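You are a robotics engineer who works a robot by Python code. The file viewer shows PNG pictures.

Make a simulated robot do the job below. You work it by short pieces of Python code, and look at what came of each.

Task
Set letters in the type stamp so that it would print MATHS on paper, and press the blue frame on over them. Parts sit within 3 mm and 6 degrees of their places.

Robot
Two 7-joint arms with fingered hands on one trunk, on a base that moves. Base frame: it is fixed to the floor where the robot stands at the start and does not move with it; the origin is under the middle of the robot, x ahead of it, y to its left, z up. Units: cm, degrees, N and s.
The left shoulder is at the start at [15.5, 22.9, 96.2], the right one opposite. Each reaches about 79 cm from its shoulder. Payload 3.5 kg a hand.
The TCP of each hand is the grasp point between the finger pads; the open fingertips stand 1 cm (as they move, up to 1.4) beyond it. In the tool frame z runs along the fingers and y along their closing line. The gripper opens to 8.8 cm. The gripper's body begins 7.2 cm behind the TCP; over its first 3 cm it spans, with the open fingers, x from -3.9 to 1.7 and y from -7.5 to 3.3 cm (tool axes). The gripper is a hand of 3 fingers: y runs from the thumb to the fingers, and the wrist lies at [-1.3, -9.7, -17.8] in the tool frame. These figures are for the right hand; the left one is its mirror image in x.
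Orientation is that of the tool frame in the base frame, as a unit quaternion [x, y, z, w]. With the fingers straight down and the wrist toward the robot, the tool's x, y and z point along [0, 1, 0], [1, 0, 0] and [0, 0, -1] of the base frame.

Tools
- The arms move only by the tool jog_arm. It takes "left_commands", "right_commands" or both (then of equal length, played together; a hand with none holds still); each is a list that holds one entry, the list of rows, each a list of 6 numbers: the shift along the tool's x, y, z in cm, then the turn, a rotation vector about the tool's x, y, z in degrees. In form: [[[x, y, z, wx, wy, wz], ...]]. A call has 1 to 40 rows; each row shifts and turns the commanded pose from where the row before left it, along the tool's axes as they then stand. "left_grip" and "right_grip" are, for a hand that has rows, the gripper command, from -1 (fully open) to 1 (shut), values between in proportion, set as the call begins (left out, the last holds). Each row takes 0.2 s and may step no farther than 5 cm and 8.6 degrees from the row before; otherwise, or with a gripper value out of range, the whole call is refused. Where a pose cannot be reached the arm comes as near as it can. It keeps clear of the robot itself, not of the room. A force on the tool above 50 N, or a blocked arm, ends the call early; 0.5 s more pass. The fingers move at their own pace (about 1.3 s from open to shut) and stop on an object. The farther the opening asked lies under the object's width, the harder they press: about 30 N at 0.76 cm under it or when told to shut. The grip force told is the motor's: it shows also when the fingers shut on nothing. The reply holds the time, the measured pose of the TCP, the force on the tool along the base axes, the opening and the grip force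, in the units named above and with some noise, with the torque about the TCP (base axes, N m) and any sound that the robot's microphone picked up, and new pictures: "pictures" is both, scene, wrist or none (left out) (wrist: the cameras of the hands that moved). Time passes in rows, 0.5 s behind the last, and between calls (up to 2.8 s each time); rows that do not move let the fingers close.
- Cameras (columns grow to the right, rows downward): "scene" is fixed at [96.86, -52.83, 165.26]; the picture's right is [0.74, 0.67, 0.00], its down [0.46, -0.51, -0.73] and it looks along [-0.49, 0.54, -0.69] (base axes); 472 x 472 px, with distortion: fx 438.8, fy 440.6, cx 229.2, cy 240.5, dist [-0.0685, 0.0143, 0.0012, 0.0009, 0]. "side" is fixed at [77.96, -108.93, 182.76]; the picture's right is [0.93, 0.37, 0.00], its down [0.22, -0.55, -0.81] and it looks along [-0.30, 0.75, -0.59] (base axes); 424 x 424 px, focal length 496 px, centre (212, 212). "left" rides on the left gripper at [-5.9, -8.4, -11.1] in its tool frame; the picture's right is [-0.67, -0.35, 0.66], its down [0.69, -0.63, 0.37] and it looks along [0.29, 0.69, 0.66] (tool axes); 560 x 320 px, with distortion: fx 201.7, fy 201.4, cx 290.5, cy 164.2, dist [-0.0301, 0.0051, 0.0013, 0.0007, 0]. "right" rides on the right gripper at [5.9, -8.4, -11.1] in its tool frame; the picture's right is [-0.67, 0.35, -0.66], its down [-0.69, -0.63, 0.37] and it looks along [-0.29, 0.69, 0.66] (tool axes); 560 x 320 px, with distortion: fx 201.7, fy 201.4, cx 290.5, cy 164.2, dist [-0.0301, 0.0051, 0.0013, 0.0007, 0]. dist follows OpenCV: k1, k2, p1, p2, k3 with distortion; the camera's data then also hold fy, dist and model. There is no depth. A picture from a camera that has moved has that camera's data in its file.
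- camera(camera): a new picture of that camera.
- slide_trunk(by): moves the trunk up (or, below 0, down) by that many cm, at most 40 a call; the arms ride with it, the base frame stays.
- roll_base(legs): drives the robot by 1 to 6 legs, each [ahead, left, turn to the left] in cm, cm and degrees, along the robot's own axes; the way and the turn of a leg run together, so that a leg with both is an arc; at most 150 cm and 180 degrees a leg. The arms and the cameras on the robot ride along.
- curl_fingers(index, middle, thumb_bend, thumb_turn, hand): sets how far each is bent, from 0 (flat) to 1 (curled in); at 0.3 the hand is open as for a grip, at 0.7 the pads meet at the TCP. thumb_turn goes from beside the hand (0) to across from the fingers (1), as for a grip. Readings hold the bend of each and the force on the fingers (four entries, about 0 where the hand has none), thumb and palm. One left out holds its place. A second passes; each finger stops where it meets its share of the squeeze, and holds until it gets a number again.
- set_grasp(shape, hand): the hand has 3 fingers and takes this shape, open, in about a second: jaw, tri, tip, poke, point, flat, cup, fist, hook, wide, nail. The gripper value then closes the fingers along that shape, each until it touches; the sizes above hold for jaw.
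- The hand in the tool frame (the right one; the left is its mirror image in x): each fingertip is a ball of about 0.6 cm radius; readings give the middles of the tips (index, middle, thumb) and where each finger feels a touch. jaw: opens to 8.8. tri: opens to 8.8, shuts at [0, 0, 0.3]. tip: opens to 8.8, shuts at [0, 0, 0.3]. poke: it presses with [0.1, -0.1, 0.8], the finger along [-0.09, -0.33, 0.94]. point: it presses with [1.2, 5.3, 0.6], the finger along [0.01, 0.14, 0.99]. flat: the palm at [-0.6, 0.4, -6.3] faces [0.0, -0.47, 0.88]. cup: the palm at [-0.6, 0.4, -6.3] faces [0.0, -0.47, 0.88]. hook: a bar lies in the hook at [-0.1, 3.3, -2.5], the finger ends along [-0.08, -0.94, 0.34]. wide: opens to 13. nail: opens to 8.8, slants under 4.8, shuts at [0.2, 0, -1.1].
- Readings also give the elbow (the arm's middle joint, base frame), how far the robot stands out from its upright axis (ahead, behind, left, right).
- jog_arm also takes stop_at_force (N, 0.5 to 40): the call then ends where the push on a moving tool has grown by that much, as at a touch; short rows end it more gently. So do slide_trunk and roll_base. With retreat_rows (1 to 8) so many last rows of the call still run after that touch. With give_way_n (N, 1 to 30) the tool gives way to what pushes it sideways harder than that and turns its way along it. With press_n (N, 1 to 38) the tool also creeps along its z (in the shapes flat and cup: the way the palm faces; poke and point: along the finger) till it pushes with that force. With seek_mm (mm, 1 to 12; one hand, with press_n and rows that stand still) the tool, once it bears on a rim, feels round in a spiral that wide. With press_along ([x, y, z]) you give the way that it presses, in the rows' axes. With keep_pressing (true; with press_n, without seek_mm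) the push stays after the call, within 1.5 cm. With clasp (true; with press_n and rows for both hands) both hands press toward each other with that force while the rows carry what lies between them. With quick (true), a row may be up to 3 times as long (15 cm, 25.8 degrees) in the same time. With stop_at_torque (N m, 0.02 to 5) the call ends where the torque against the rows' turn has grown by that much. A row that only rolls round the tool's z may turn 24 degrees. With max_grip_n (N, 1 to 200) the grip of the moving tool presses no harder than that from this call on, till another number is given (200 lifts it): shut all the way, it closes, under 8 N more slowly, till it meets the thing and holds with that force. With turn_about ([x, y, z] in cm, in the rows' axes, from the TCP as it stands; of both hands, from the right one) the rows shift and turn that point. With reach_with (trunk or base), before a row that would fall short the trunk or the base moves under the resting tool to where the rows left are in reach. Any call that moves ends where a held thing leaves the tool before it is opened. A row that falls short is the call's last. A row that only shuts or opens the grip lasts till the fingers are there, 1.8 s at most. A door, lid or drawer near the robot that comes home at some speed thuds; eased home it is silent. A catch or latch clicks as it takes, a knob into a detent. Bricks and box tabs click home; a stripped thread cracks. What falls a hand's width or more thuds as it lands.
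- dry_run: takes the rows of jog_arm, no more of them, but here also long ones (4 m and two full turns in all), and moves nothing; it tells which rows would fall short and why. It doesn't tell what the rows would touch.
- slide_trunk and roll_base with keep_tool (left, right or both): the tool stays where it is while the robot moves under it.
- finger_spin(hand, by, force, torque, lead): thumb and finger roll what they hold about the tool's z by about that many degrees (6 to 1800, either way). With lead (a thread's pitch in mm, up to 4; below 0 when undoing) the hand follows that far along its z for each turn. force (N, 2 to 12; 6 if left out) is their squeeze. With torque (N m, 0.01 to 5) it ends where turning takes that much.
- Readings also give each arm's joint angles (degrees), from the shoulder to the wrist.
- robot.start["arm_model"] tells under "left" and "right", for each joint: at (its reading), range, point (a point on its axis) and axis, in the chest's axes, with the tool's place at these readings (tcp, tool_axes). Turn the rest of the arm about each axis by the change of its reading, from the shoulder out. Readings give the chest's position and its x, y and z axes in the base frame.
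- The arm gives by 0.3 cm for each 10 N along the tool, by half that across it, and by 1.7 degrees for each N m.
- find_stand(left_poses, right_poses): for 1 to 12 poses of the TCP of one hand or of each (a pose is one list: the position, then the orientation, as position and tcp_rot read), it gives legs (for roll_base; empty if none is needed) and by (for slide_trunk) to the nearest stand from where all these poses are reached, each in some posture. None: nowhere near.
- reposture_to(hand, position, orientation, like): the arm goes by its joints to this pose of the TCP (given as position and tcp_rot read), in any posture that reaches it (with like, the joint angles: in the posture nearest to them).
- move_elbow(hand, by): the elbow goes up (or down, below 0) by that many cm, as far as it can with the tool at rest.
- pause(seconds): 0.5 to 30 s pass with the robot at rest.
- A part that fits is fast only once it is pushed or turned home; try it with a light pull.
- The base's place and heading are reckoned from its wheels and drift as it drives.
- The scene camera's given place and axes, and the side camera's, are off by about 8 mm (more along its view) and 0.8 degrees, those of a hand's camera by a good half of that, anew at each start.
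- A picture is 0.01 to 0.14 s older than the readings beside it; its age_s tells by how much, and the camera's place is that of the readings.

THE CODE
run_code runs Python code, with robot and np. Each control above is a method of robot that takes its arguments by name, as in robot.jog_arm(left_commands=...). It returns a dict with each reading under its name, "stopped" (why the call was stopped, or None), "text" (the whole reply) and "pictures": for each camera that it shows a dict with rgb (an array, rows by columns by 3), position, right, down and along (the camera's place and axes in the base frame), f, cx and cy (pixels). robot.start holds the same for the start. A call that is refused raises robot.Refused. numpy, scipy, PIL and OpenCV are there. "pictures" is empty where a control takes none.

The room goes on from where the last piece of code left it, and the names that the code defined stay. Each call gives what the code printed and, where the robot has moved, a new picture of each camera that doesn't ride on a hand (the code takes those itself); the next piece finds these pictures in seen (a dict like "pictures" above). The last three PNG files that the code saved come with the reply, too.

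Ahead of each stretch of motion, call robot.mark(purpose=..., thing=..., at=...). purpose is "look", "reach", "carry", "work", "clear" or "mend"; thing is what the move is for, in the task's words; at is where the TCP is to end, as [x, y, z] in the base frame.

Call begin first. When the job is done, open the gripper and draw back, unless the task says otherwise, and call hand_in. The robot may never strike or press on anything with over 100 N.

Request:
begin()

```text
The code runs in /workdir/runs/start0.
t: 0.0
left_position: [46.61, 16.18, 109.85]
left_tcp_rot: [0.707, 0.707, 0.0, -0.001]
left_force: [-0.3, -0.7, 0.9]
left_wrist_torque: [-0.02, 0.01, 0.01]
left_grip_width: 8.77
left_grasp_force: 0.0
left_shape: jaw
left_bend: [0.3, 0.3, 0.3, 0.97]
left_finger forces: [0.0, 0.0, 0.1, 0.0, 0.1, 0.0]
left_fingertips: [[-0.48, 4.93, 0.15], [0.86, 4.96, 0.24], [-0.02, -4.92, 0.12]]
left_joint angles: [154.5, 77.5, -69.1, 109.8, 152.1, -131.6, 116.1]
left_elbow: [30.89, 41.88, 114.1]
right_position: [51.23, -22.01, 112.53]
right_tcp_rot: [0.707, 0.707, -0.002, -0.001]
right_force: [-0.6, 0.0, -0.2]
right_wrist_torque: [0.0, 0.0, 0.0]
right_grip_width: 8.71
right_grasp_force: 0.0
right_shape: jaw
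right_bend: [0.3, 0.3, 0.3, 0.97]
right_finger forces: [0.0, 0.0, 0.0, 0.0, 0.0, 0.0]
right_fingertips: [[0.49, 4.96, 0.3], [-0.9, 4.96, 0.28], [-0.05, -5.06, 0.13]]
right_joint angles: [161.3, 81.9, -82.4, 98.0, -120.8, 124.5, -172.5]
right_elbow: [28.69, -43.38, 114.21]
trunk travel left (down, up): [-5.0, 40.5]
robot x, y, heading: [0.21, 0.47, 0.1]
stands out: [57.6, 24.7, 48.6, 49.9]
chest position: [9.95, 0.03, 94.81]
chest axes: [[0.9081, 0.0001, -0.4188], [0.0, 1.0, 0.0002], [0.4188, -0.0001, 0.9081]]
at 0 s; pictures: scene, side
```

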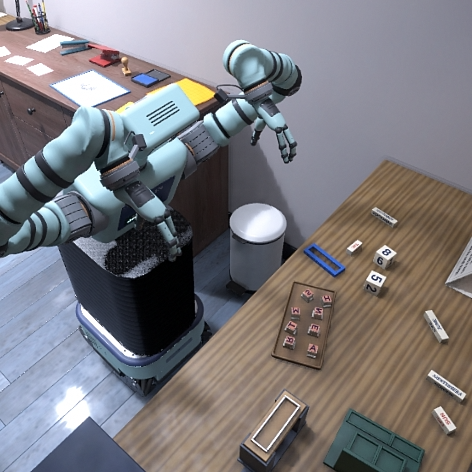

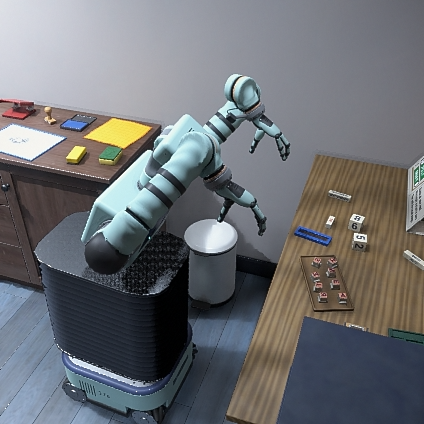

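```python
import cv2, os
from PIL import Image
print(robot.start.keys())
P=robot.start['pictures']
for k,v in P.items():
    print(k,{a:(b if a!='rgb' else b.shape) for a,b in v.items()})
print(robot.start['arm_model'])
def save(name,img,scale=1,box=None):
    if box is not None:
        x0,y0,x1,y1=box; img=img[y0:y1,x0:x1]
    if scale!=1: img=cv2.resize(img,None,fx=scale,fy=scale,interpolation=cv2.INTER_CUBIC)
    Image.fromarray(img).save(name)
save('a.png',P['scene']['rgb'],4,(220,190,472,472))
l=robot.camera(camera='left'); r=robot.camera(camera='right')
print(l.keys())
print(l['pictures'].keys())
save('l.png',l['pictures']['left']['rgb'],2); save('r.png',r['pictures']['right']['rgb'],2)
```

```text
dict_keys(['stopped', 'text', 't', 'left_position', 'left_tcp_rot', 'left_force', 'left_wrist_torque', 'left_grip_width', 'left_grasp_force', 'left_shape', 'left_bend', 'left_finger forces', 'left_fingertips', 'left_joint angles', 'left_elbow', 'right_position', 'right_tcp_rot', 'right_force', 'right_wrist_torque', 'right_grip_width', 'right_grasp_force', 'right_shape', 'right_bend', 'right_finger forces', 'right_fingertips', 'right_joint angles', 'right_elbow', 'trunk travel left (down, up)', 'robot x, y, heading', 'stands out', 'chest position', 'chest axes', 'pictures', 'arm_model'])
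scene {'position': array([ 96.86, -52.83, 165.26]), 'right': array([0.7412, 0.6713, 0.    ]), 'down': array([ 0.4612, -0.5092, -0.7267]), 'along': array([-0.4878,  0.5386, -0.687 ]), 'f': 438.8, 'cx': 229.2, 'cy': 240.5, 'fy': 440.6, 'dist': array([-0.0685,  0.0143,  0.0012,  0.0009,  0.    ]), 'model': 'radial', 'age_s': 0.107, 'rgb': (472, 472, 3)}
right {'position': array([ 42.7 , -16.04, 123.62]), 'right': array([ 0.35  , -0.6694,  0.6552]), 'down': array([-0.6296, -0.6861, -0.3646]), 'along': array([ 0.6937, -0.2849, -0.6616]), 'f': 201.7, 'cx': 290.5, 'cy': 164.2, 'fy': 201.4, 'dist': array([-0.0301,  0.0051,  0.0013,  0.0007,  0.    ]), 'model': 'radial', 'age_s': 0.102, 'rgb': (320, 560, 3)}
left {'position': array([ 38.08,  10.27, 120.93]), 'right': array([-0.3492, -0.6702, -0.6549]), 'down': array([-0.6295,  0.6855, -0.3659]), 'along': array([ 0.6941,  0.2846, -0.6612]), 'f': 201.7, 'cx': 290.5, 'cy': 164.2, 'fy': 201.4, 'dist': array([-0.0301,  0.0051,  0.0013,  0.0007,  0.    ]), 'model': 'radial', 'age_s': 0.078, 'rgb': (320, 560, 3)}
side {'position': array([  77.96, -108.93,  182.76]), 'right': array([0.9308, 0.3655, 0.    ]), 'down': array([ 0.2153, -0.5484, -0.808 ]), 'along': array([-0.2954,  0.7521, -0.5891]), 'f': 496.3, 'cx': 212.0, 'cy': 212.0, 'age_s': 0.094, 'rgb': (424, 424, 3)}
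{'left': {'at': [154.5, 77.55, -69.11, 109.79, 152.07, -131.63, 116.12], 'range': [[-66.0, 170.0], [-23.0, 147.0], [-147.0, 147.0], [2.0, 144.0], [-164.0, 164.0], [-164.0, 164.0], [-172.0, 172.0]], 'point': [[3.53, 17.32, -0.02], [4.37, 22.93, 3.6], [6.26, 29.25, 9.78], [10.76, 41.94, 26.26], [10.91, 34.93, 32.81], [9.98, 17.47, 41.3], [14.83, 17.47, 38.71]], 'axis': [[0.0013, -0.9554, -0.2954], [-0.9045, -0.1271, 0.4071], [-0.2098, -0.6985, -0.6842], [0.9774, -0.1323, -0.1646], [0.0481, 0.8983, -0.4368], [-0.8072, 0.3806, -0.4513], [-0.8826, -0.0002, 0.4701]], 'slides': [False, False, False, False, False, False, False], 'tcp': [26.26, 16.2, 29.26], 'tool_axes': [[-0.0005, 1.0, -0.0005], [0.9066, 0.0007, 0.4219], [0.4219, -0.0003, -0.9066]]}, 'right': {'at': [161.34, 81.87, -82.36, 98.04, -120.85, 124.49, -172.47], 'range': [[-66.0, 170.0], [-23.0, 147.0], [-147.0, 147.0], [2.0, 144.0], [-164.0, 164.0], [-164.0, 164.0], [-172.0, 172.0]], 'point': [[3.53, -17.29, -0.02], [4.15, -22.88, 3.69], [5.35, -29.6, 9.61], [8.63, -43.35, 25.51], [10.33, -38.2, 33.43], [12.99, -23.31, 45.64], [17.85, -23.31, 43.05]], 'axis': [[-0.0014, -0.9553, 0.2956], [0.9488, -0.0947, -0.3012], [0.1337, -0.7438, 0.6549], [-0.9784, 0.0059, 0.2065], [0.1372, 0.7658, 0.6283], [0.3882, 0.8585, -0.3351], [0.8825, -0.0001, -0.4703]], 'slides': [False, False, False, False, False, False, False], 'tcp': [29.28, -22.04, 33.6], 'tool_axes': [[0.0003, 1.0, 0.0003], [0.9067, -0.0004, 0.4218], [0.4218, 0.0002, -0.9067]]}}
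dict_keys(['stopped', 'text', 'taken', 'pictures'])
dict_keys(['left'])
at 0 s; pictures: a.png, l.png, r.png
```

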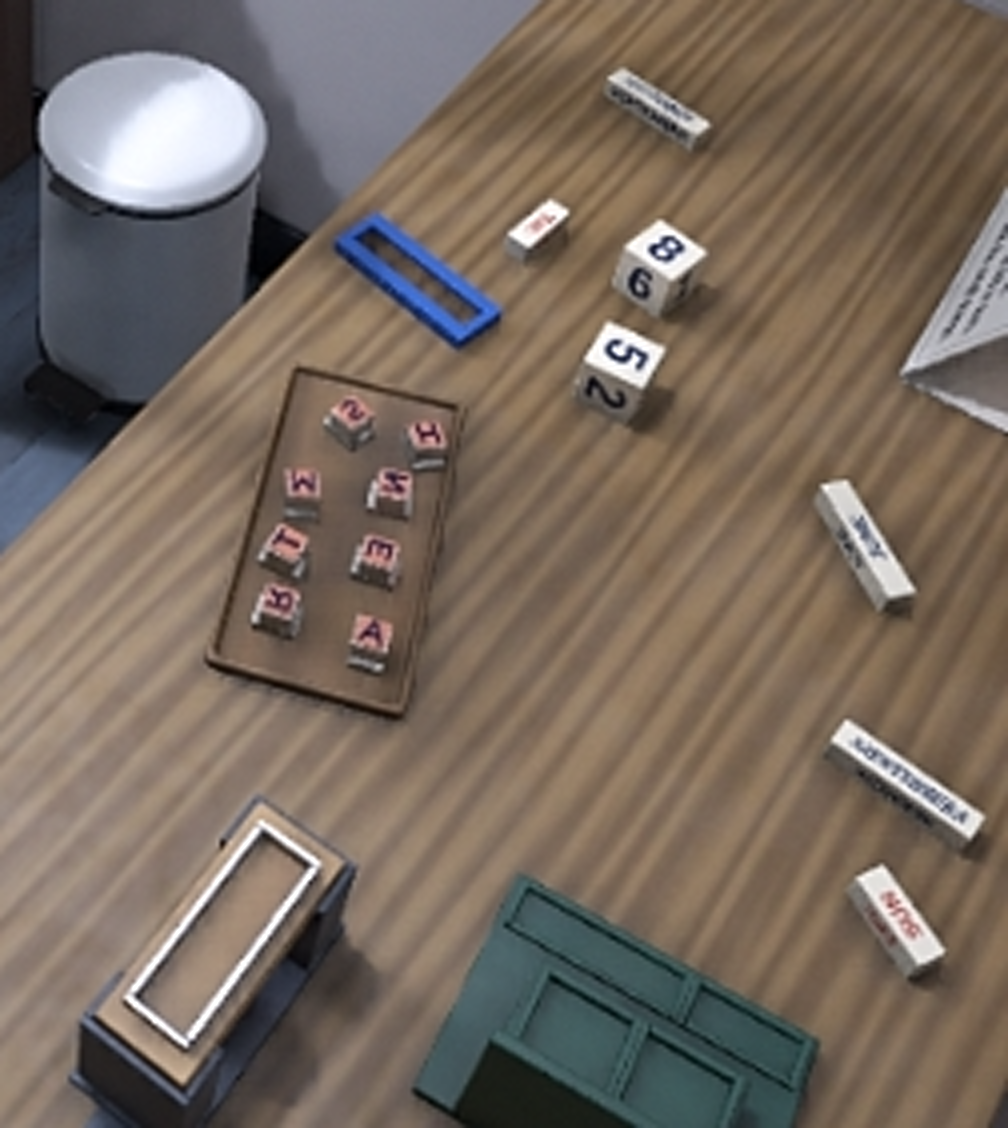

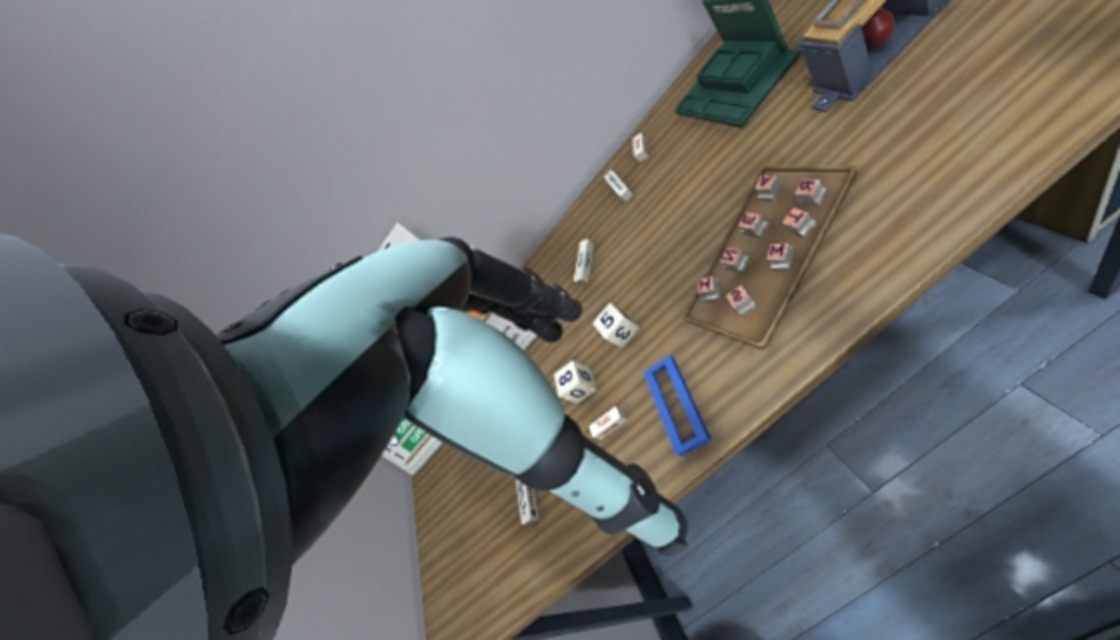

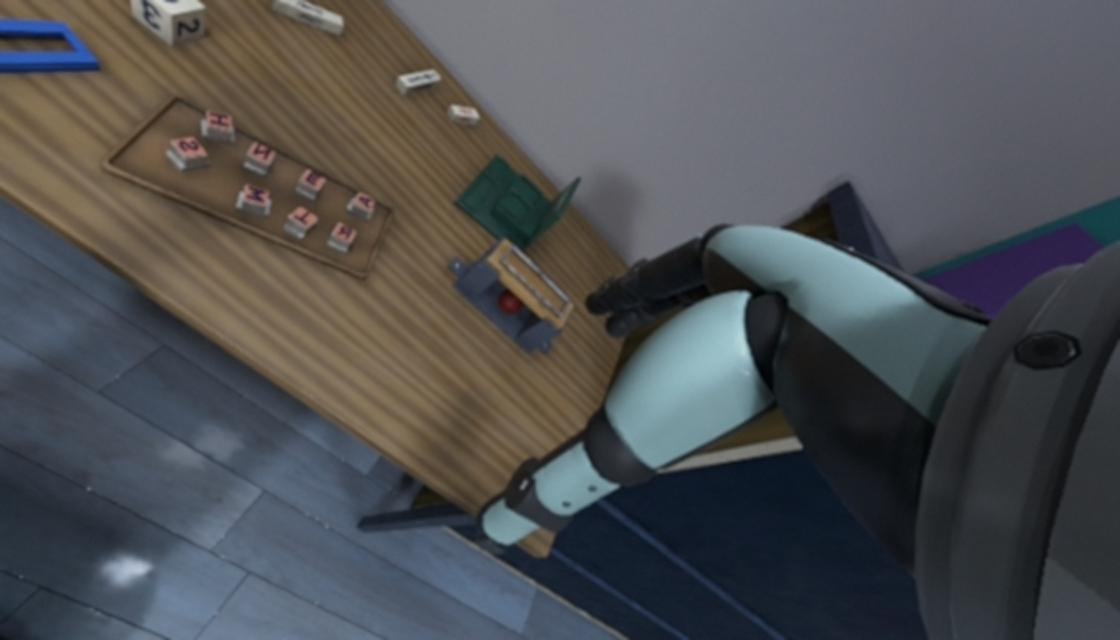

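```python
from scipy.spatial.transform import Rotation as Rot
from scipy.optimize import least_squares
def Kd(c):
    K=np.array([[c['f'],0,c['cx']],[0,c.get('fy',c['f']),c['cy']],[0,0,1.]])
    d=np.array(c.get('dist',np.zeros(5)),float)
    return K,d
def Rc(c):
    R=np.stack([c['right'],c['down'],c['along']]).astype(float)
    u,s,vt=np.linalg.svd(R); return u@vt
def proj(c,X):
    X=np.atleast_2d(np.array(X,float)); K,d=Kd(c)
    Y=(X-c['position'])@Rc(c).T
    x=Y[:,0]/Y[:,2]; y=Y[:,1]/Y[:,2]; r2=x*x+y*y
    k=1+d[0]*r2+d[1]*r2**2+d[4]*r2**3
    xd=x*k+2*d[2]*x*y+d[3]*(r2+2*x*x); yd=y*k+d[2]*(r2+2*y*y)+2*d[3]*x*y
    return np.stack([K[0,0]*xd+K[0,2],K[1,1]*yd+K[1,2]],1)
def ray(c,uv):
    K,d=Kd(c); uv=np.array(uv,float).reshape(-1,1,2)
    n=cv2.undistortPointsIter(uv,K,d,None,None,(3,100,1e-10)).reshape(-1,2)
    v=np.c_[n,np.ones(len(n))]@Rc(c)
    return v/np.linalg.norm(v,axis=1,keepdims=True)
def onz(c,uv,z):
    v=ray(c,uv); t=(z-c['position'][2])/v[:,2]
    return c['position']+v*t[:,None]
def tri(obs):
    A=np.zeros((3,3)); b=np.zeros(3)
    for c,uv in obs:
        v=ray(c,uv)[0]; M=np.eye(3)-np.outer(v,v); A+=M; b+=M@c['position']
    X=np.linalg.solve(A,b)
    return X,[np.round(proj(c,X)[0]-np.array(uv),1) for c,uv in obs]
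def ortho(c,z,x0,x1,y0,y1,s=30,grid=0):
    # top view: up=+x, left=+y
    xs=x1-(np.arange(int((x1-x0)*s))+.5)/s; ys=y1-(np.arange(int((y1-y0)*s))+.5)/s
    XX,YY=np.meshgrid(xs,ys,indexing='ij')
    uv=proj(c,np.stack([XX.ravel(),YY.ravel(),np.full(XX.size,z)],1)).reshape(XX.shape+(2,)).astype(np.float32)
    im=cv2.remap(c['rgb'],uv[...,0],uv[...,1],cv2.INTER_CUBIC)
    if grid:
        ov=im.copy()
        for x in np.arange(np.ceil(x0/grid)*grid,x1,grid):
            r=int((x1-x)*s); cv2.line(ov,(0,r),(im.shape[1],r),(0,255,255),1)
        for y in np.arange(np.ceil(y0/grid)*grid,y1,grid):
            q=int((y1-y)*s); cv2.line(ov,(q,0),(q,im.shape[0]),(0,255,255),1)
        im=cv2.addWeighted(im,.75,ov,.25,0)
        for x in np.arange(np.ceil(x0/grid)*grid,x1,grid):
            cv2.putText(im,'%g'%x,(2,int((x1-x)*s)-2),0,.4,(255,255,0),1)
        for y in np.arange(np.ceil(y0/grid)*grid,y1,grid):
            cv2.putText(im,'%g'%y,(int((y1-y)*s)+2,12),0,.4,(255,255,0),1)
    return im
def zoom(c,box,s,grid=10):
    x0,y0,x1,y1=box
    img=c['rgb'] if isinstance(c,dict) else c
    im=cv2.resize(img[y0:y1,x0:x1],None,fx=s,fy=s,interpolation=cv2.INTER_CUBIC)
    if grid:
        for x in range((x0+grid-1)//grid*grid,x1,grid):
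            q=int((x-x0+.5)*s); cv2.line(im,(q,0),(q,8),(255,255,0),1); cv2.putText(im,str(x),(q+2,18),0,.35,(255,255,0),1)
        for y in range((y0+grid-1)//grid*grid,y1,grid):
            q=int((y-y0+.5)*s); cv2.line(im,(0,q),(8,q),(255,255,0),1); cv2.putText(im,str(y),(10,q+3),0,.35,(255,255,0),1)
    return im
def avgcam(name,n=6):
    cs=[robot.camera(camera=name)['pictures'][name] for i in range(n)]
    c=dict(cs[-1]); c['rgb']=np.clip(np.mean([k['rgb'].astype(float) for k in cs],0)+.5,0,255).astype(np.uint8)
    c['position']=np.mean([k['position'] for k in cs],0)
    for a in ('right','down','along'): c[a]=np.mean([k[a] for k in cs],0)
    return c
S0=avgcam('scene'); D0=avgcam('side'); L0=avgcam('left'); R0=avgcam('right')
save('a.png',zoom(S0,(265,235,365,375),8))
save('b.png',zoom(S0,(230,380,320,472),10))
save('c.png',zoom(D0,(285,215,375,335),9))
print(robot.camera(camera='scene')['text'])
```

```text
taken
at 0 s; pictures: a.png, b.png, c.png
```

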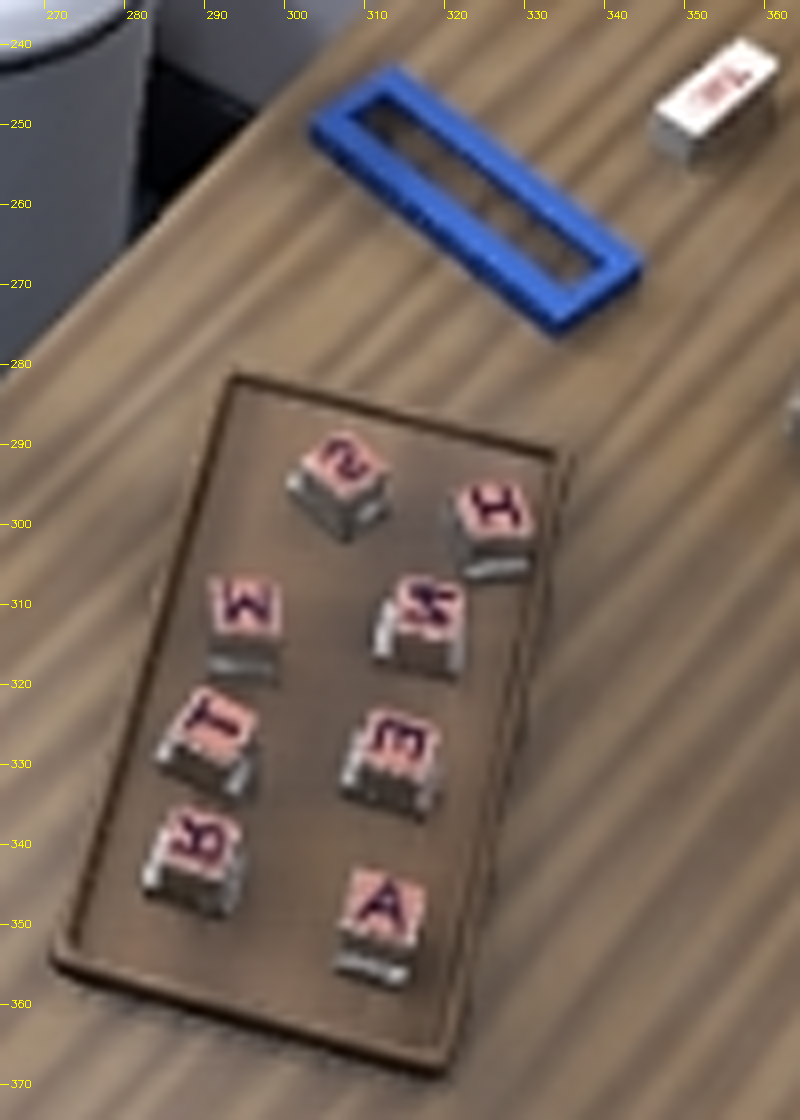

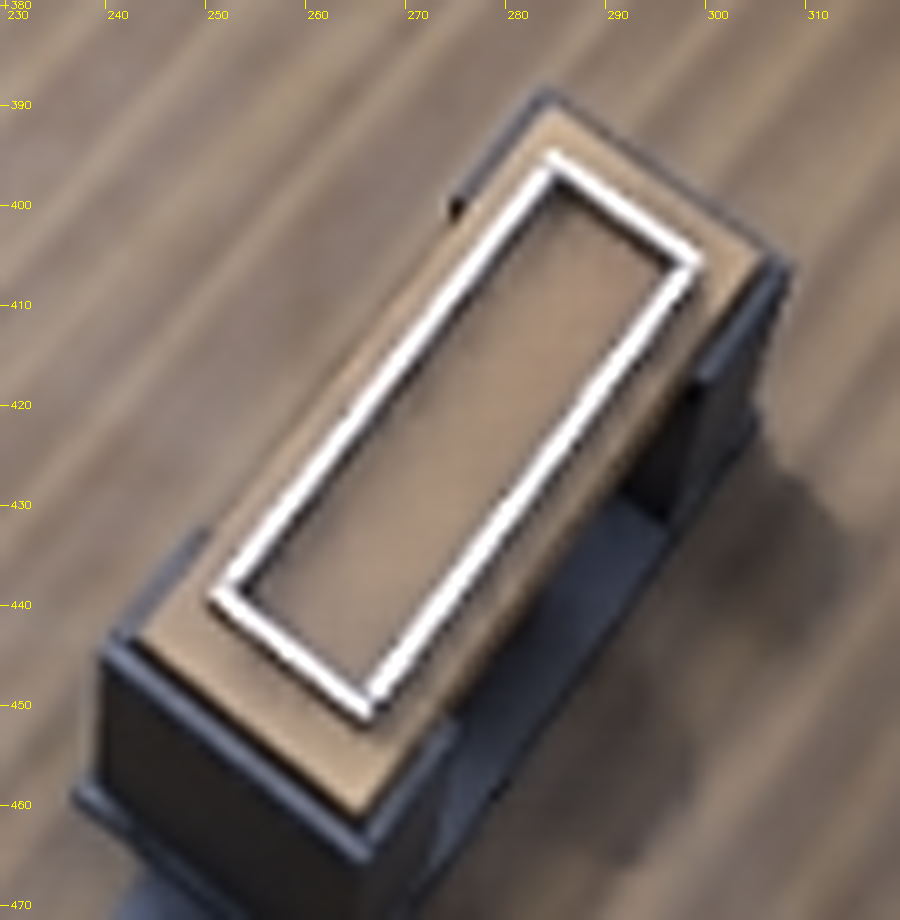

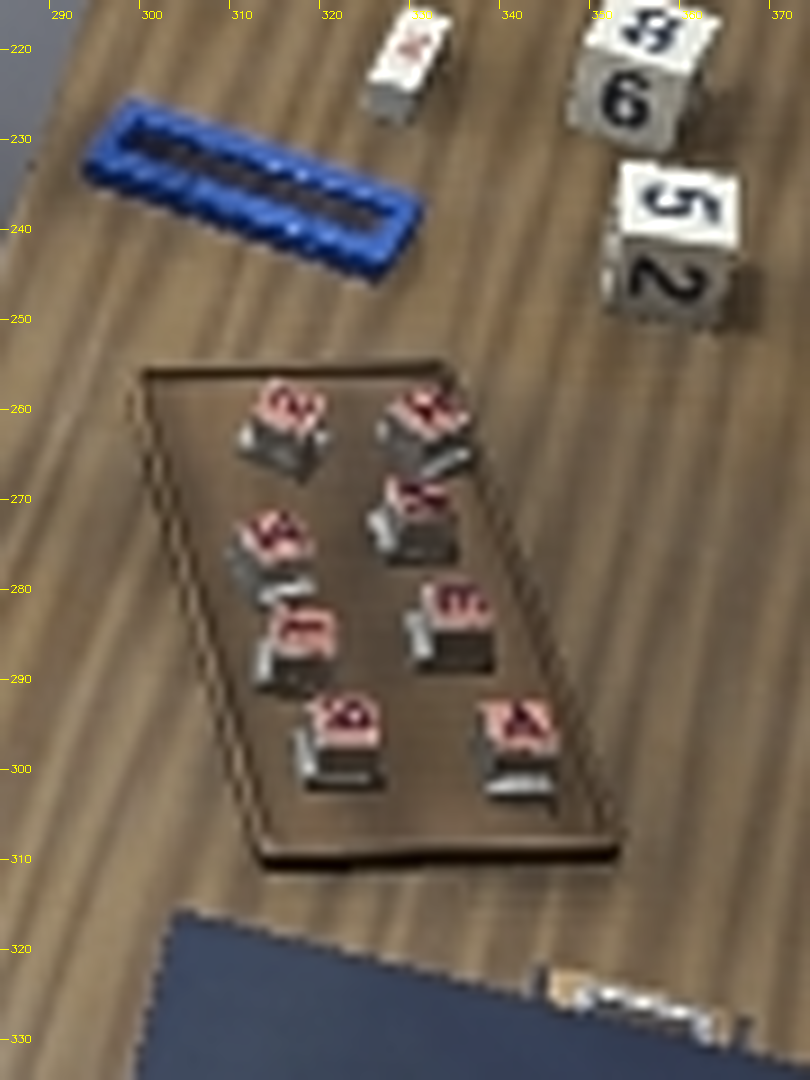

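```python
save('a.png',zoom(L0,(310,70,440,235),7))
save('b.png',zoom(R0,(0,0,210,150),6))
save('c.png',zoom(R0,(215,105,300,185),11))
```

```text
at 0 s; pictures: a.png, b.png, c.png
```

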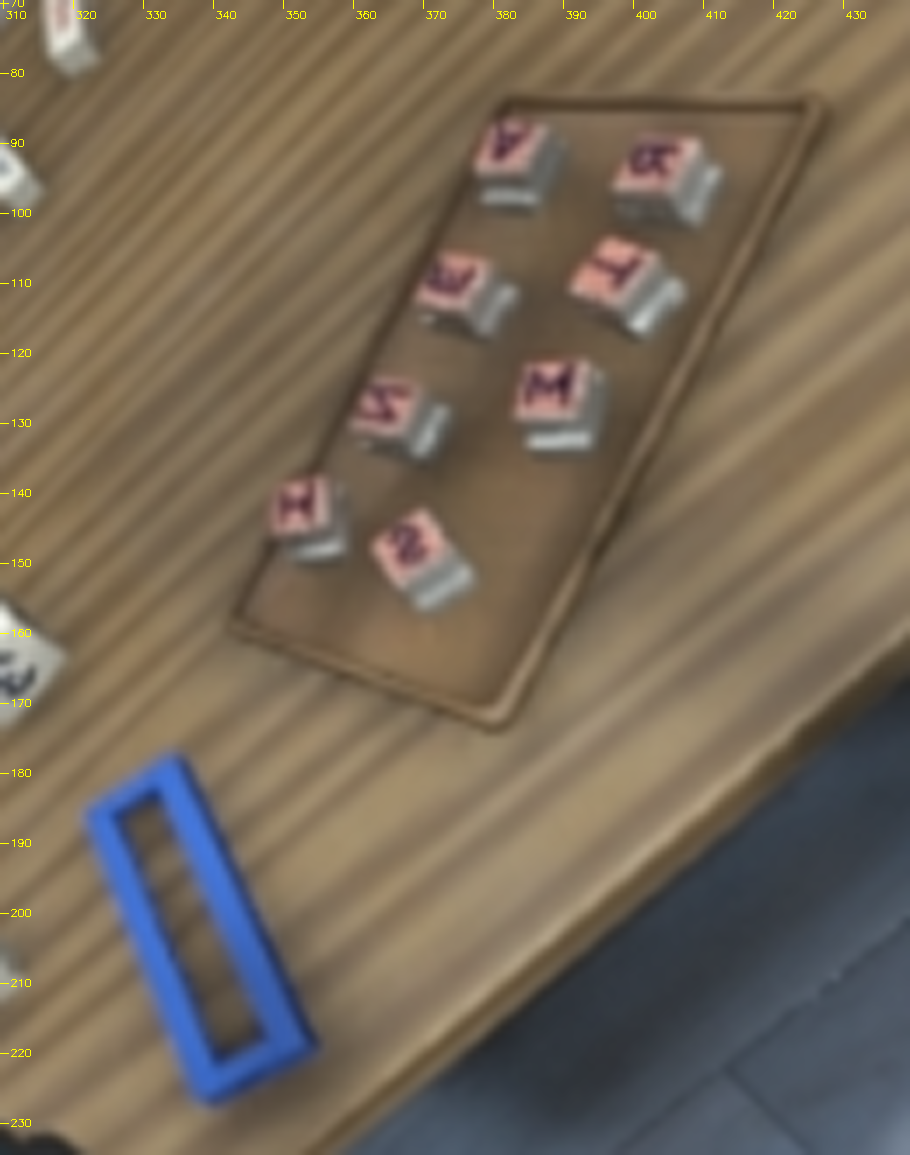

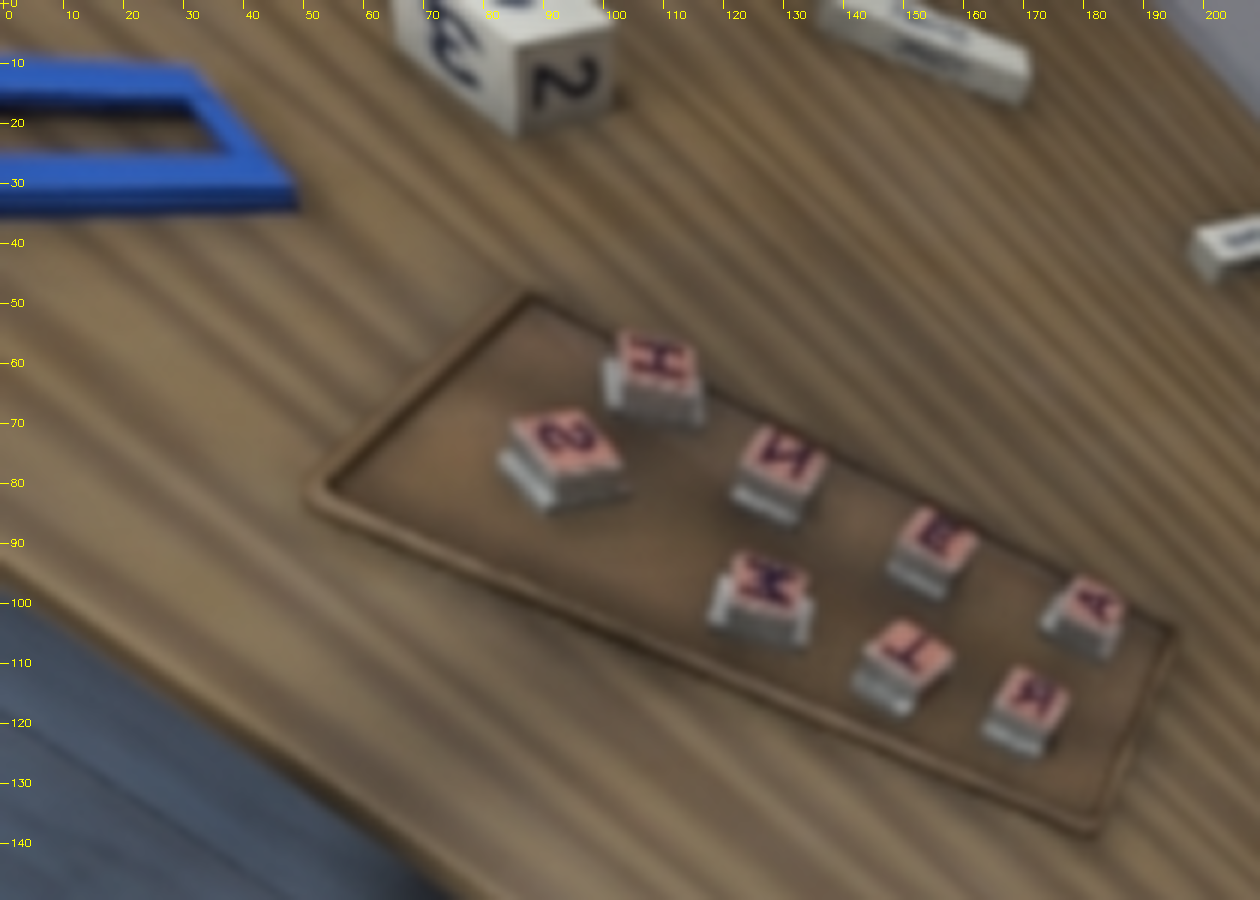

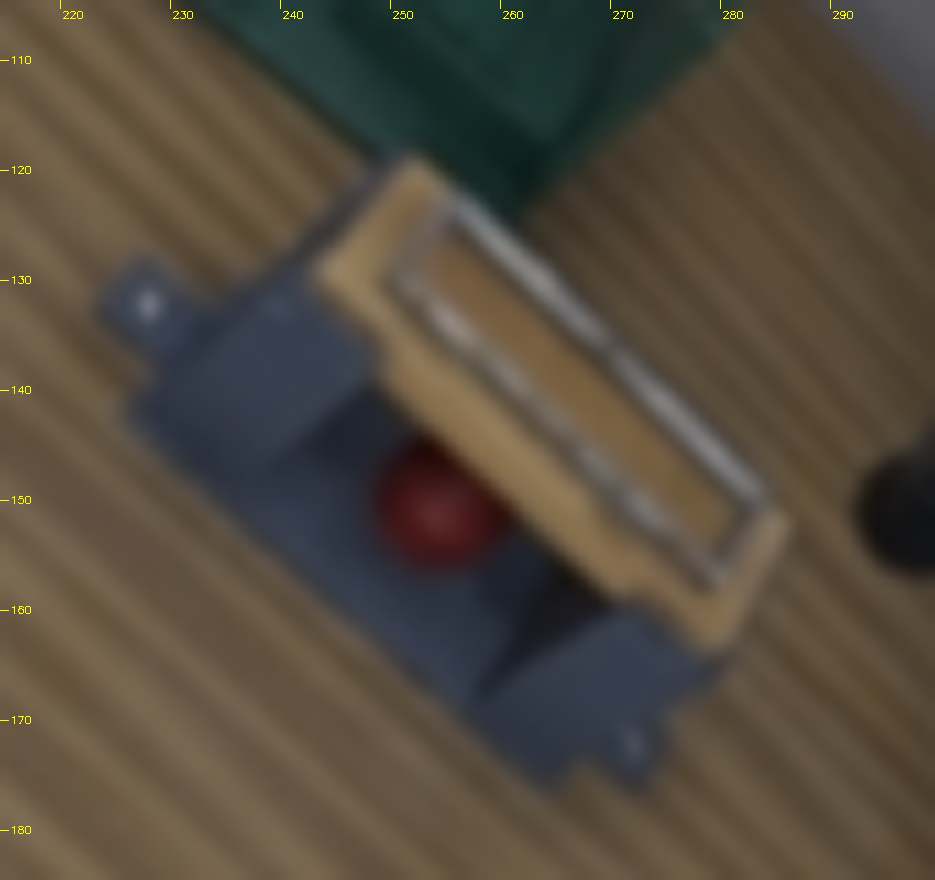

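```python
def zz(p,x0,y0,s): return (x0+p[0]/s-.5,y0+p[1]/s-.5)
oS={k:zz(v,265,235,8) for k,v in dict(S=(346,463),H=(494,508),M=(247,603),N=(430,602),T=(218,718),E=(400,737),R=(204,837),A=(385,902),f1=(392,63),f2=(309,123),f3=(556,322),f4=(643,259)).items()}
oS.update({k:zz(v,230,380,10) for k,v in dict(p1=(552,163),p2=(690,262),p3=(368,706),p4=(222,595),w1=(553,105),w2=(765,255),w3=(360,817),w4=(133,638)).items()})
oD={k:zz(v,285,215,9) for k,v in dict(S=(291,403),H=(434,408),N=(421,495),M=(276,533),E=(455,600),T=(303,628),R=(347,716),A=(519,720),f1=(127,98),f2=(83,160),f3=(378,268),f4=(425,200)).items()}
oL={k:zz(v,310,70,7) for k,v in dict(A=(509,143),R=(655,161),E=(451,277),T=(610,269),N=(383,402),M=(548,385),H=(299,503),S=(408,546),f3=(176,750),f4=(84,810),f1=(205,1100),f2=(310,1040)).items()}
oR={k:zz(v,0,0,6) for k,v in dict(H=(657,359),S=(566,438),N=(783,455),M=(770,580),E=(938,534),T=(908,650),A=(1097,600),R=(1035,695),f4=(195,65),f3=(297,183)).items()}
oR.update({k:zz(v,215,105,11) for k,v in dict(p1=(398,275),p2=(457,205),p3=(762,500),p4=(716,578),w1=(315,272),w2=(412,160),w3=(790,518),w4=(718,652)).items()})
for k in oS:
    obs=[(c,o[k]) for c,o in ((S0,oS),(D0,oD),(L0,oL),(R0,oR)) if k in o]
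    X,e=tri(obs); print(k,X.round(2),e)
```

```text
S [65.4   9.47 82.49] [array([-2.,  6.]), array([-1.6, -3.5]), array([-3.7, -0. ]), array([-0.5,  0.3])]
H [69.78 10.96 82.44] [array([-1.8,  6.4]), array([-2.2, -3.5]), array([-4. ,  0.1]), array([0.2, 0.4])]
M [66.28  3.2  82.45] [array([-2. ,  6.2]), array([-1.4, -4.1]), array([-3.7,  0.1]), array([-0.6,  1. ])]
N [70.28  6.72 82.44] [array([-2.1,  6.6]), array([-1.7, -4. ]), array([-3.6,  0.4]), array([0. , 0.6])]
T [67.98 -0.58 82.23] [array([-2.3,  6.5]), array([-1.4, -4.3]), array([-3.7,  0.6]), array([-0.3,  0.7])]
E [72.25  2.3  82.32] [array([-2.2,  6.6]), array([-1.7, -4.2]), array([-3.7,  0.5]), array([-0.,  1.])]
R [70.02 -3.97 82.16] [array([-2.3,  6.6]), array([-1.7, -4.3]), array([-4.2,  0.5]), array([-0.5,  1. ])]
A [75.01 -2.3  82.19] [array([-1.9,  6.6]), array([-2. , -4.1]), array([-4.1,  0.3]), array([-0.4,  1.3])]
f1 [56.14 25.28 81.7 ] [array([-2.6,  6.1]), array([-1.1, -3.4]), array([-4.4, -0.1])]
f2 [55.53 21.45 81.42] [array([-2.4,  5.7]), array([-0.9, -3.5]), array([-3.6,  0.1])]
f3 [66.63 19.63 81.11] [array([-2. ,  6.4]), array([-1.4, -3.7]), array([-3.5, -0. ]), array([-0.1,  0.8])]
f4 [67.38 23.63 81.26] [array([-1.9,  6.7]), array([-1.9, -3.2]), array([-3.8, -0.1]), array([-0.5, -0.3])]
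p1 [ 78.15 -17.32  88.67] [array([-1.8,  1.1]), array([-0.5, -1.6])]
p2 [ 81.19 -17.17  88.59] [array([-1.9,  1.3]), array([-0.5, -1.7])]
p3 [ 81.77 -27.21  88.46] [array([-1.8,  0.9]), array([-0.4, -1.2])]
p4 [ 78.71 -27.35  88.45] [array([-1.4,  0.6]), array([-0.3, -1. ])]
w1 [ 77.25 -16.02  87.86] [array([-1.9,  1.2]), array([-0.5, -1.8])]
w2 [ 82.   -15.78  87.82] [array([-1.9,  1.3]), array([-0.5, -1.6])]
w3 [ 82.75 -28.4   87.76] [array([-1.2,  0.6]), array([-0.2, -0.8])]
w4 [ 77.85 -28.67  87.62] [array([-1.3,  0.5]), array([-0.3, -0.9])]
at 0 s; pictures: none, as the robot has not moved
```

```python
def adj(c,p):
    # p: 3 shift (cam axes, cm), 3 rot (cam axes, deg)
    R=Rc(c); d=dict(c); d['position']=c['position']+p[:3]@R
    R2=(R.T@Rot.from_rotvec(np.radians(p[3:])).as_matrix()).T
    d['right'],d['down'],d['along']=R2; return d
cams=[S0,D0,L0,R0]; oo=[oS,oD,oL,oR]; keys=list(oS)
X0=np.array([tri([(c,o[k]) for c,o in zip(cams,oo) if k in o])[0] for k in keys])
sig=np.array([[.5,.5,.8,.5,.5,.5]]*2+[[.3,.3,.4,.3,.3,.3]]*2)
def res(v):
    p=v[:24].reshape(4,6); X=v[24:].reshape(-1,3); r=[(p/sig).ravel()]
    for c,o,q in zip(cams,oo,p):
        ks=[i for i,k in enumerate(keys) if k in o]
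        r.append(((proj(adj(c,q),X[ks])-np.array([o[keys[i]] for i in ks]))/.4).ravel())
    r.append((X[:8,2]-X[:8,2].mean())/.02); r.append((X[8:12,2]-X[8:12,2].mean())/.02)
    r.append((X[12:16,2]-X[12:16,2].mean())/.02); r.append((X[16:20,2]-X[16:20,2].mean())/.02)
    return np.concatenate(r)
s=least_squares(res,np.r_[np.zeros(24),X0.ravel()])
p0=s.x[:24].reshape(4,6); XX=dict(zip(keys,s.x[24:].reshape(-1,3)))
print(p0.round(2),s.cost)
for k in keys: print(k,XX[k].round(2))
Sa,Da,La,Ra=[adj(c,q) for c,q in zip(cams,p0)]
zt=XX['S'][2]
save('a.png',np.hstack([ortho(c,zt,60,80,-8,15,28,2) for c in (Sa,Ra)]))
save('b.png',np.hstack([ortho(c,zt,60,80,-8,15,28,2) for c in (La,Da)]))
save('c.png',np.hstack([ortho(c,XX['f1'][2]-.8,30,130,-70,60,5,10) for c in (Sa,Da)]))
```

```text
[[-0.16  0.46 -0.53 -1.03 -0.06  0.32]
 [ 0.06 -0.14  0.98 -0.06  0.02 -0.05]
 [-0.39  0.16  0.   -0.16 -0.32 -0.14]
 [ 0.15  0.32  0.18 -0.3   0.07 -0.14]] 21.125737187909955
S [65.94  9.48 81.24]
H [70.33 11.   81.24]
M [66.85  3.09 81.25]
N [70.87  6.69 81.25]
T [68.52 -0.8  81.24]
E [72.85  2.16 81.25]
R [70.58 -4.27 81.24]
A [75.62 -2.56 81.24]
f1 [56.55 25.91 79.82]
f2 [55.95 21.86 79.82]
f3 [67.16 19.88 79.82]
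f4 [67.94 23.96 79.82]
p1 [ 79.16 -18.32  86.97]
p2 [ 82.24 -18.18  86.97]
p3 [ 82.81 -28.45  86.97]
p4 [ 79.69 -28.63  86.97]
w1 [ 78.25 -17.    86.15]
w2 [ 83.07 -16.76  86.15]
w3 [ 83.77 -29.7   86.15]
w4 [ 78.82 -29.99  86.15]
at 0 s; pictures: a.png, b.png, c.png
```

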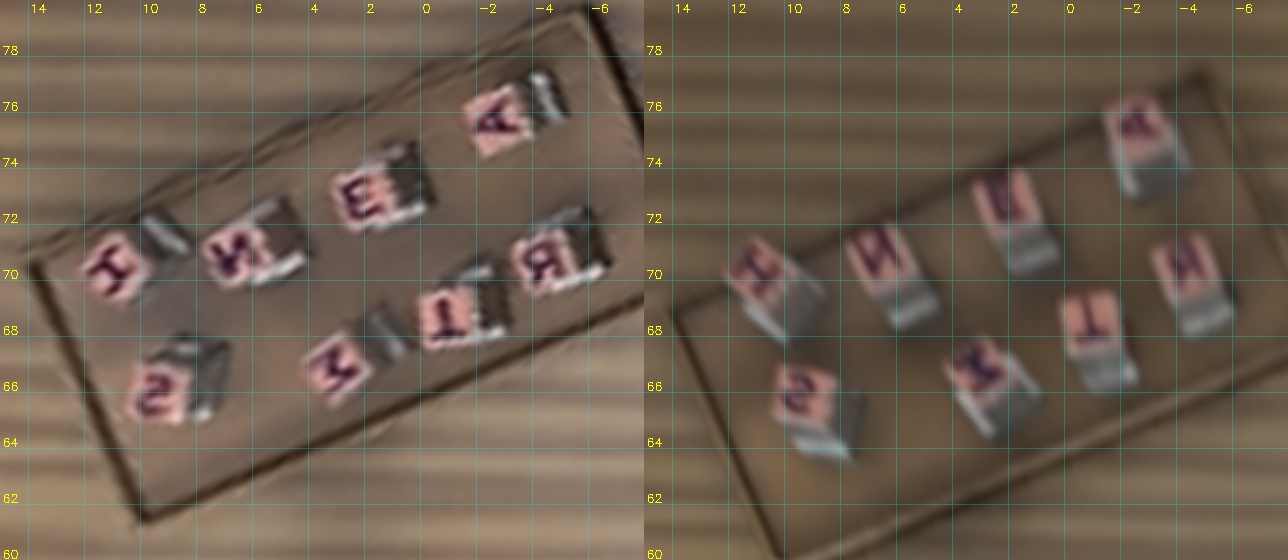

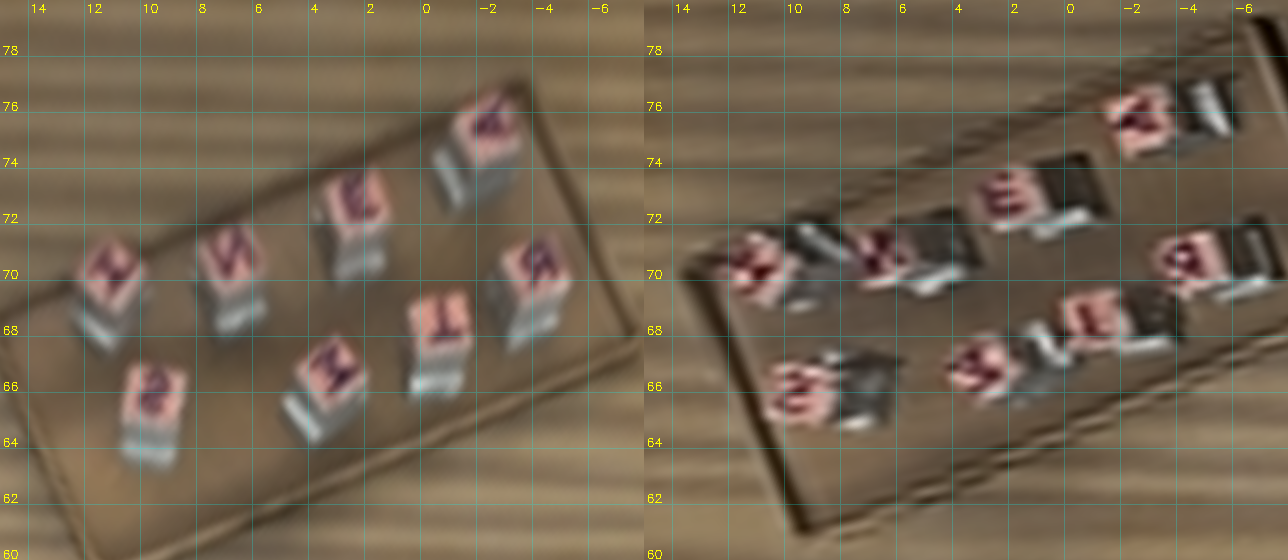

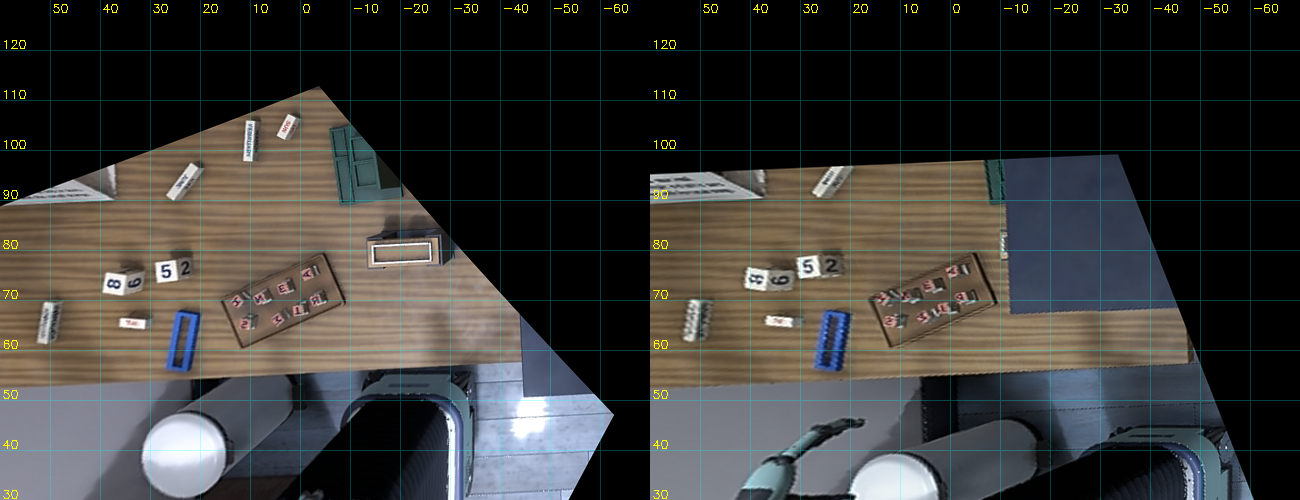

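```python
print('cabinet corner',tri([(Sa,(90,418)),(Da,(303.7,315.7))]))
save('a.png',zoom(S0,(0,200,240,472),4,20))
save('b.png',zoom(D0,(0,180,424,424),3,20))
def Ryaw(yaw,tilt=0):
    a=np.radians(yaw); y=np.array([np.cos(a),np.sin(a),0]); z=np.array([0,0,-1.]); x=np.cross(y,z)
    return np.stack([x,y,z],1)@Rot.from_euler('x',tilt,degrees=True).as_matrix()
def q_of(R): return Rot.from_matrix(R).as_quat().tolist()
print(Ryaw(0).round(2))
poses={'M':([66.85,3.1,81.2],125),'A':([75.6,-2.6,81.2],-67),'T':([68.5,-.8,81.2],5),'H':([70.3,11,81.2],-55),'S':([65.9,9.5,81.2],-8),'F':([61.9,22.9,79.9],80),'P1':([81,-19.4,88],3),'P5':([81,-27.4,88],3)}
for k,(p,y) in poses.items():
    r=robot.find_stand(right_poses=[list(p)+q_of(Ryaw(y))]); print(k,r['text'])
r=robot.find_stand(right_poses=[list(p)+q_of(Ryaw(y)) for p,y in poses.values()]); print(r)
```

```text
cabinet corner (array([ 71.42953655, -48.54798266, 117.83023432]), [array([-0.9, -3.6]), array([1.5, 1.9])])
[[ 0.  1.  0.]
 [ 1.  0.  0.]
 [ 0.  0. -1.]]
M legs: [[15.0, 0.0, 0.0]]
by: 0.0
A legs: [[15.0, 7.5, 0.0]]
by: 0.0
T legs: [[7.5, 0.0, 0.0]]
by: 0.0
H legs: [[15.0, 7.5, 0.0]]
by: 0.0
S legs: [[7.5, 0.0, 0.0]]
by: 0.0
F legs: [[15.0, 7.5, 0.0]]
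by: 0.0
P1 legs: [[15.0, 0.0, 0.0]]
by: 0.0
P5 legs: [[15.0, 0.0, 0.0]]
by: 0.0
{'stopped': None, 'text': 'legs: [[15.0, 7.5, 0.0]]\nby: 0.0', 'legs': [[15.0, 7.5, 0.0]], 'by': 0.0, 'pictures': {}}
at 0 s; pictures: scene, side, a.png, b.png
```

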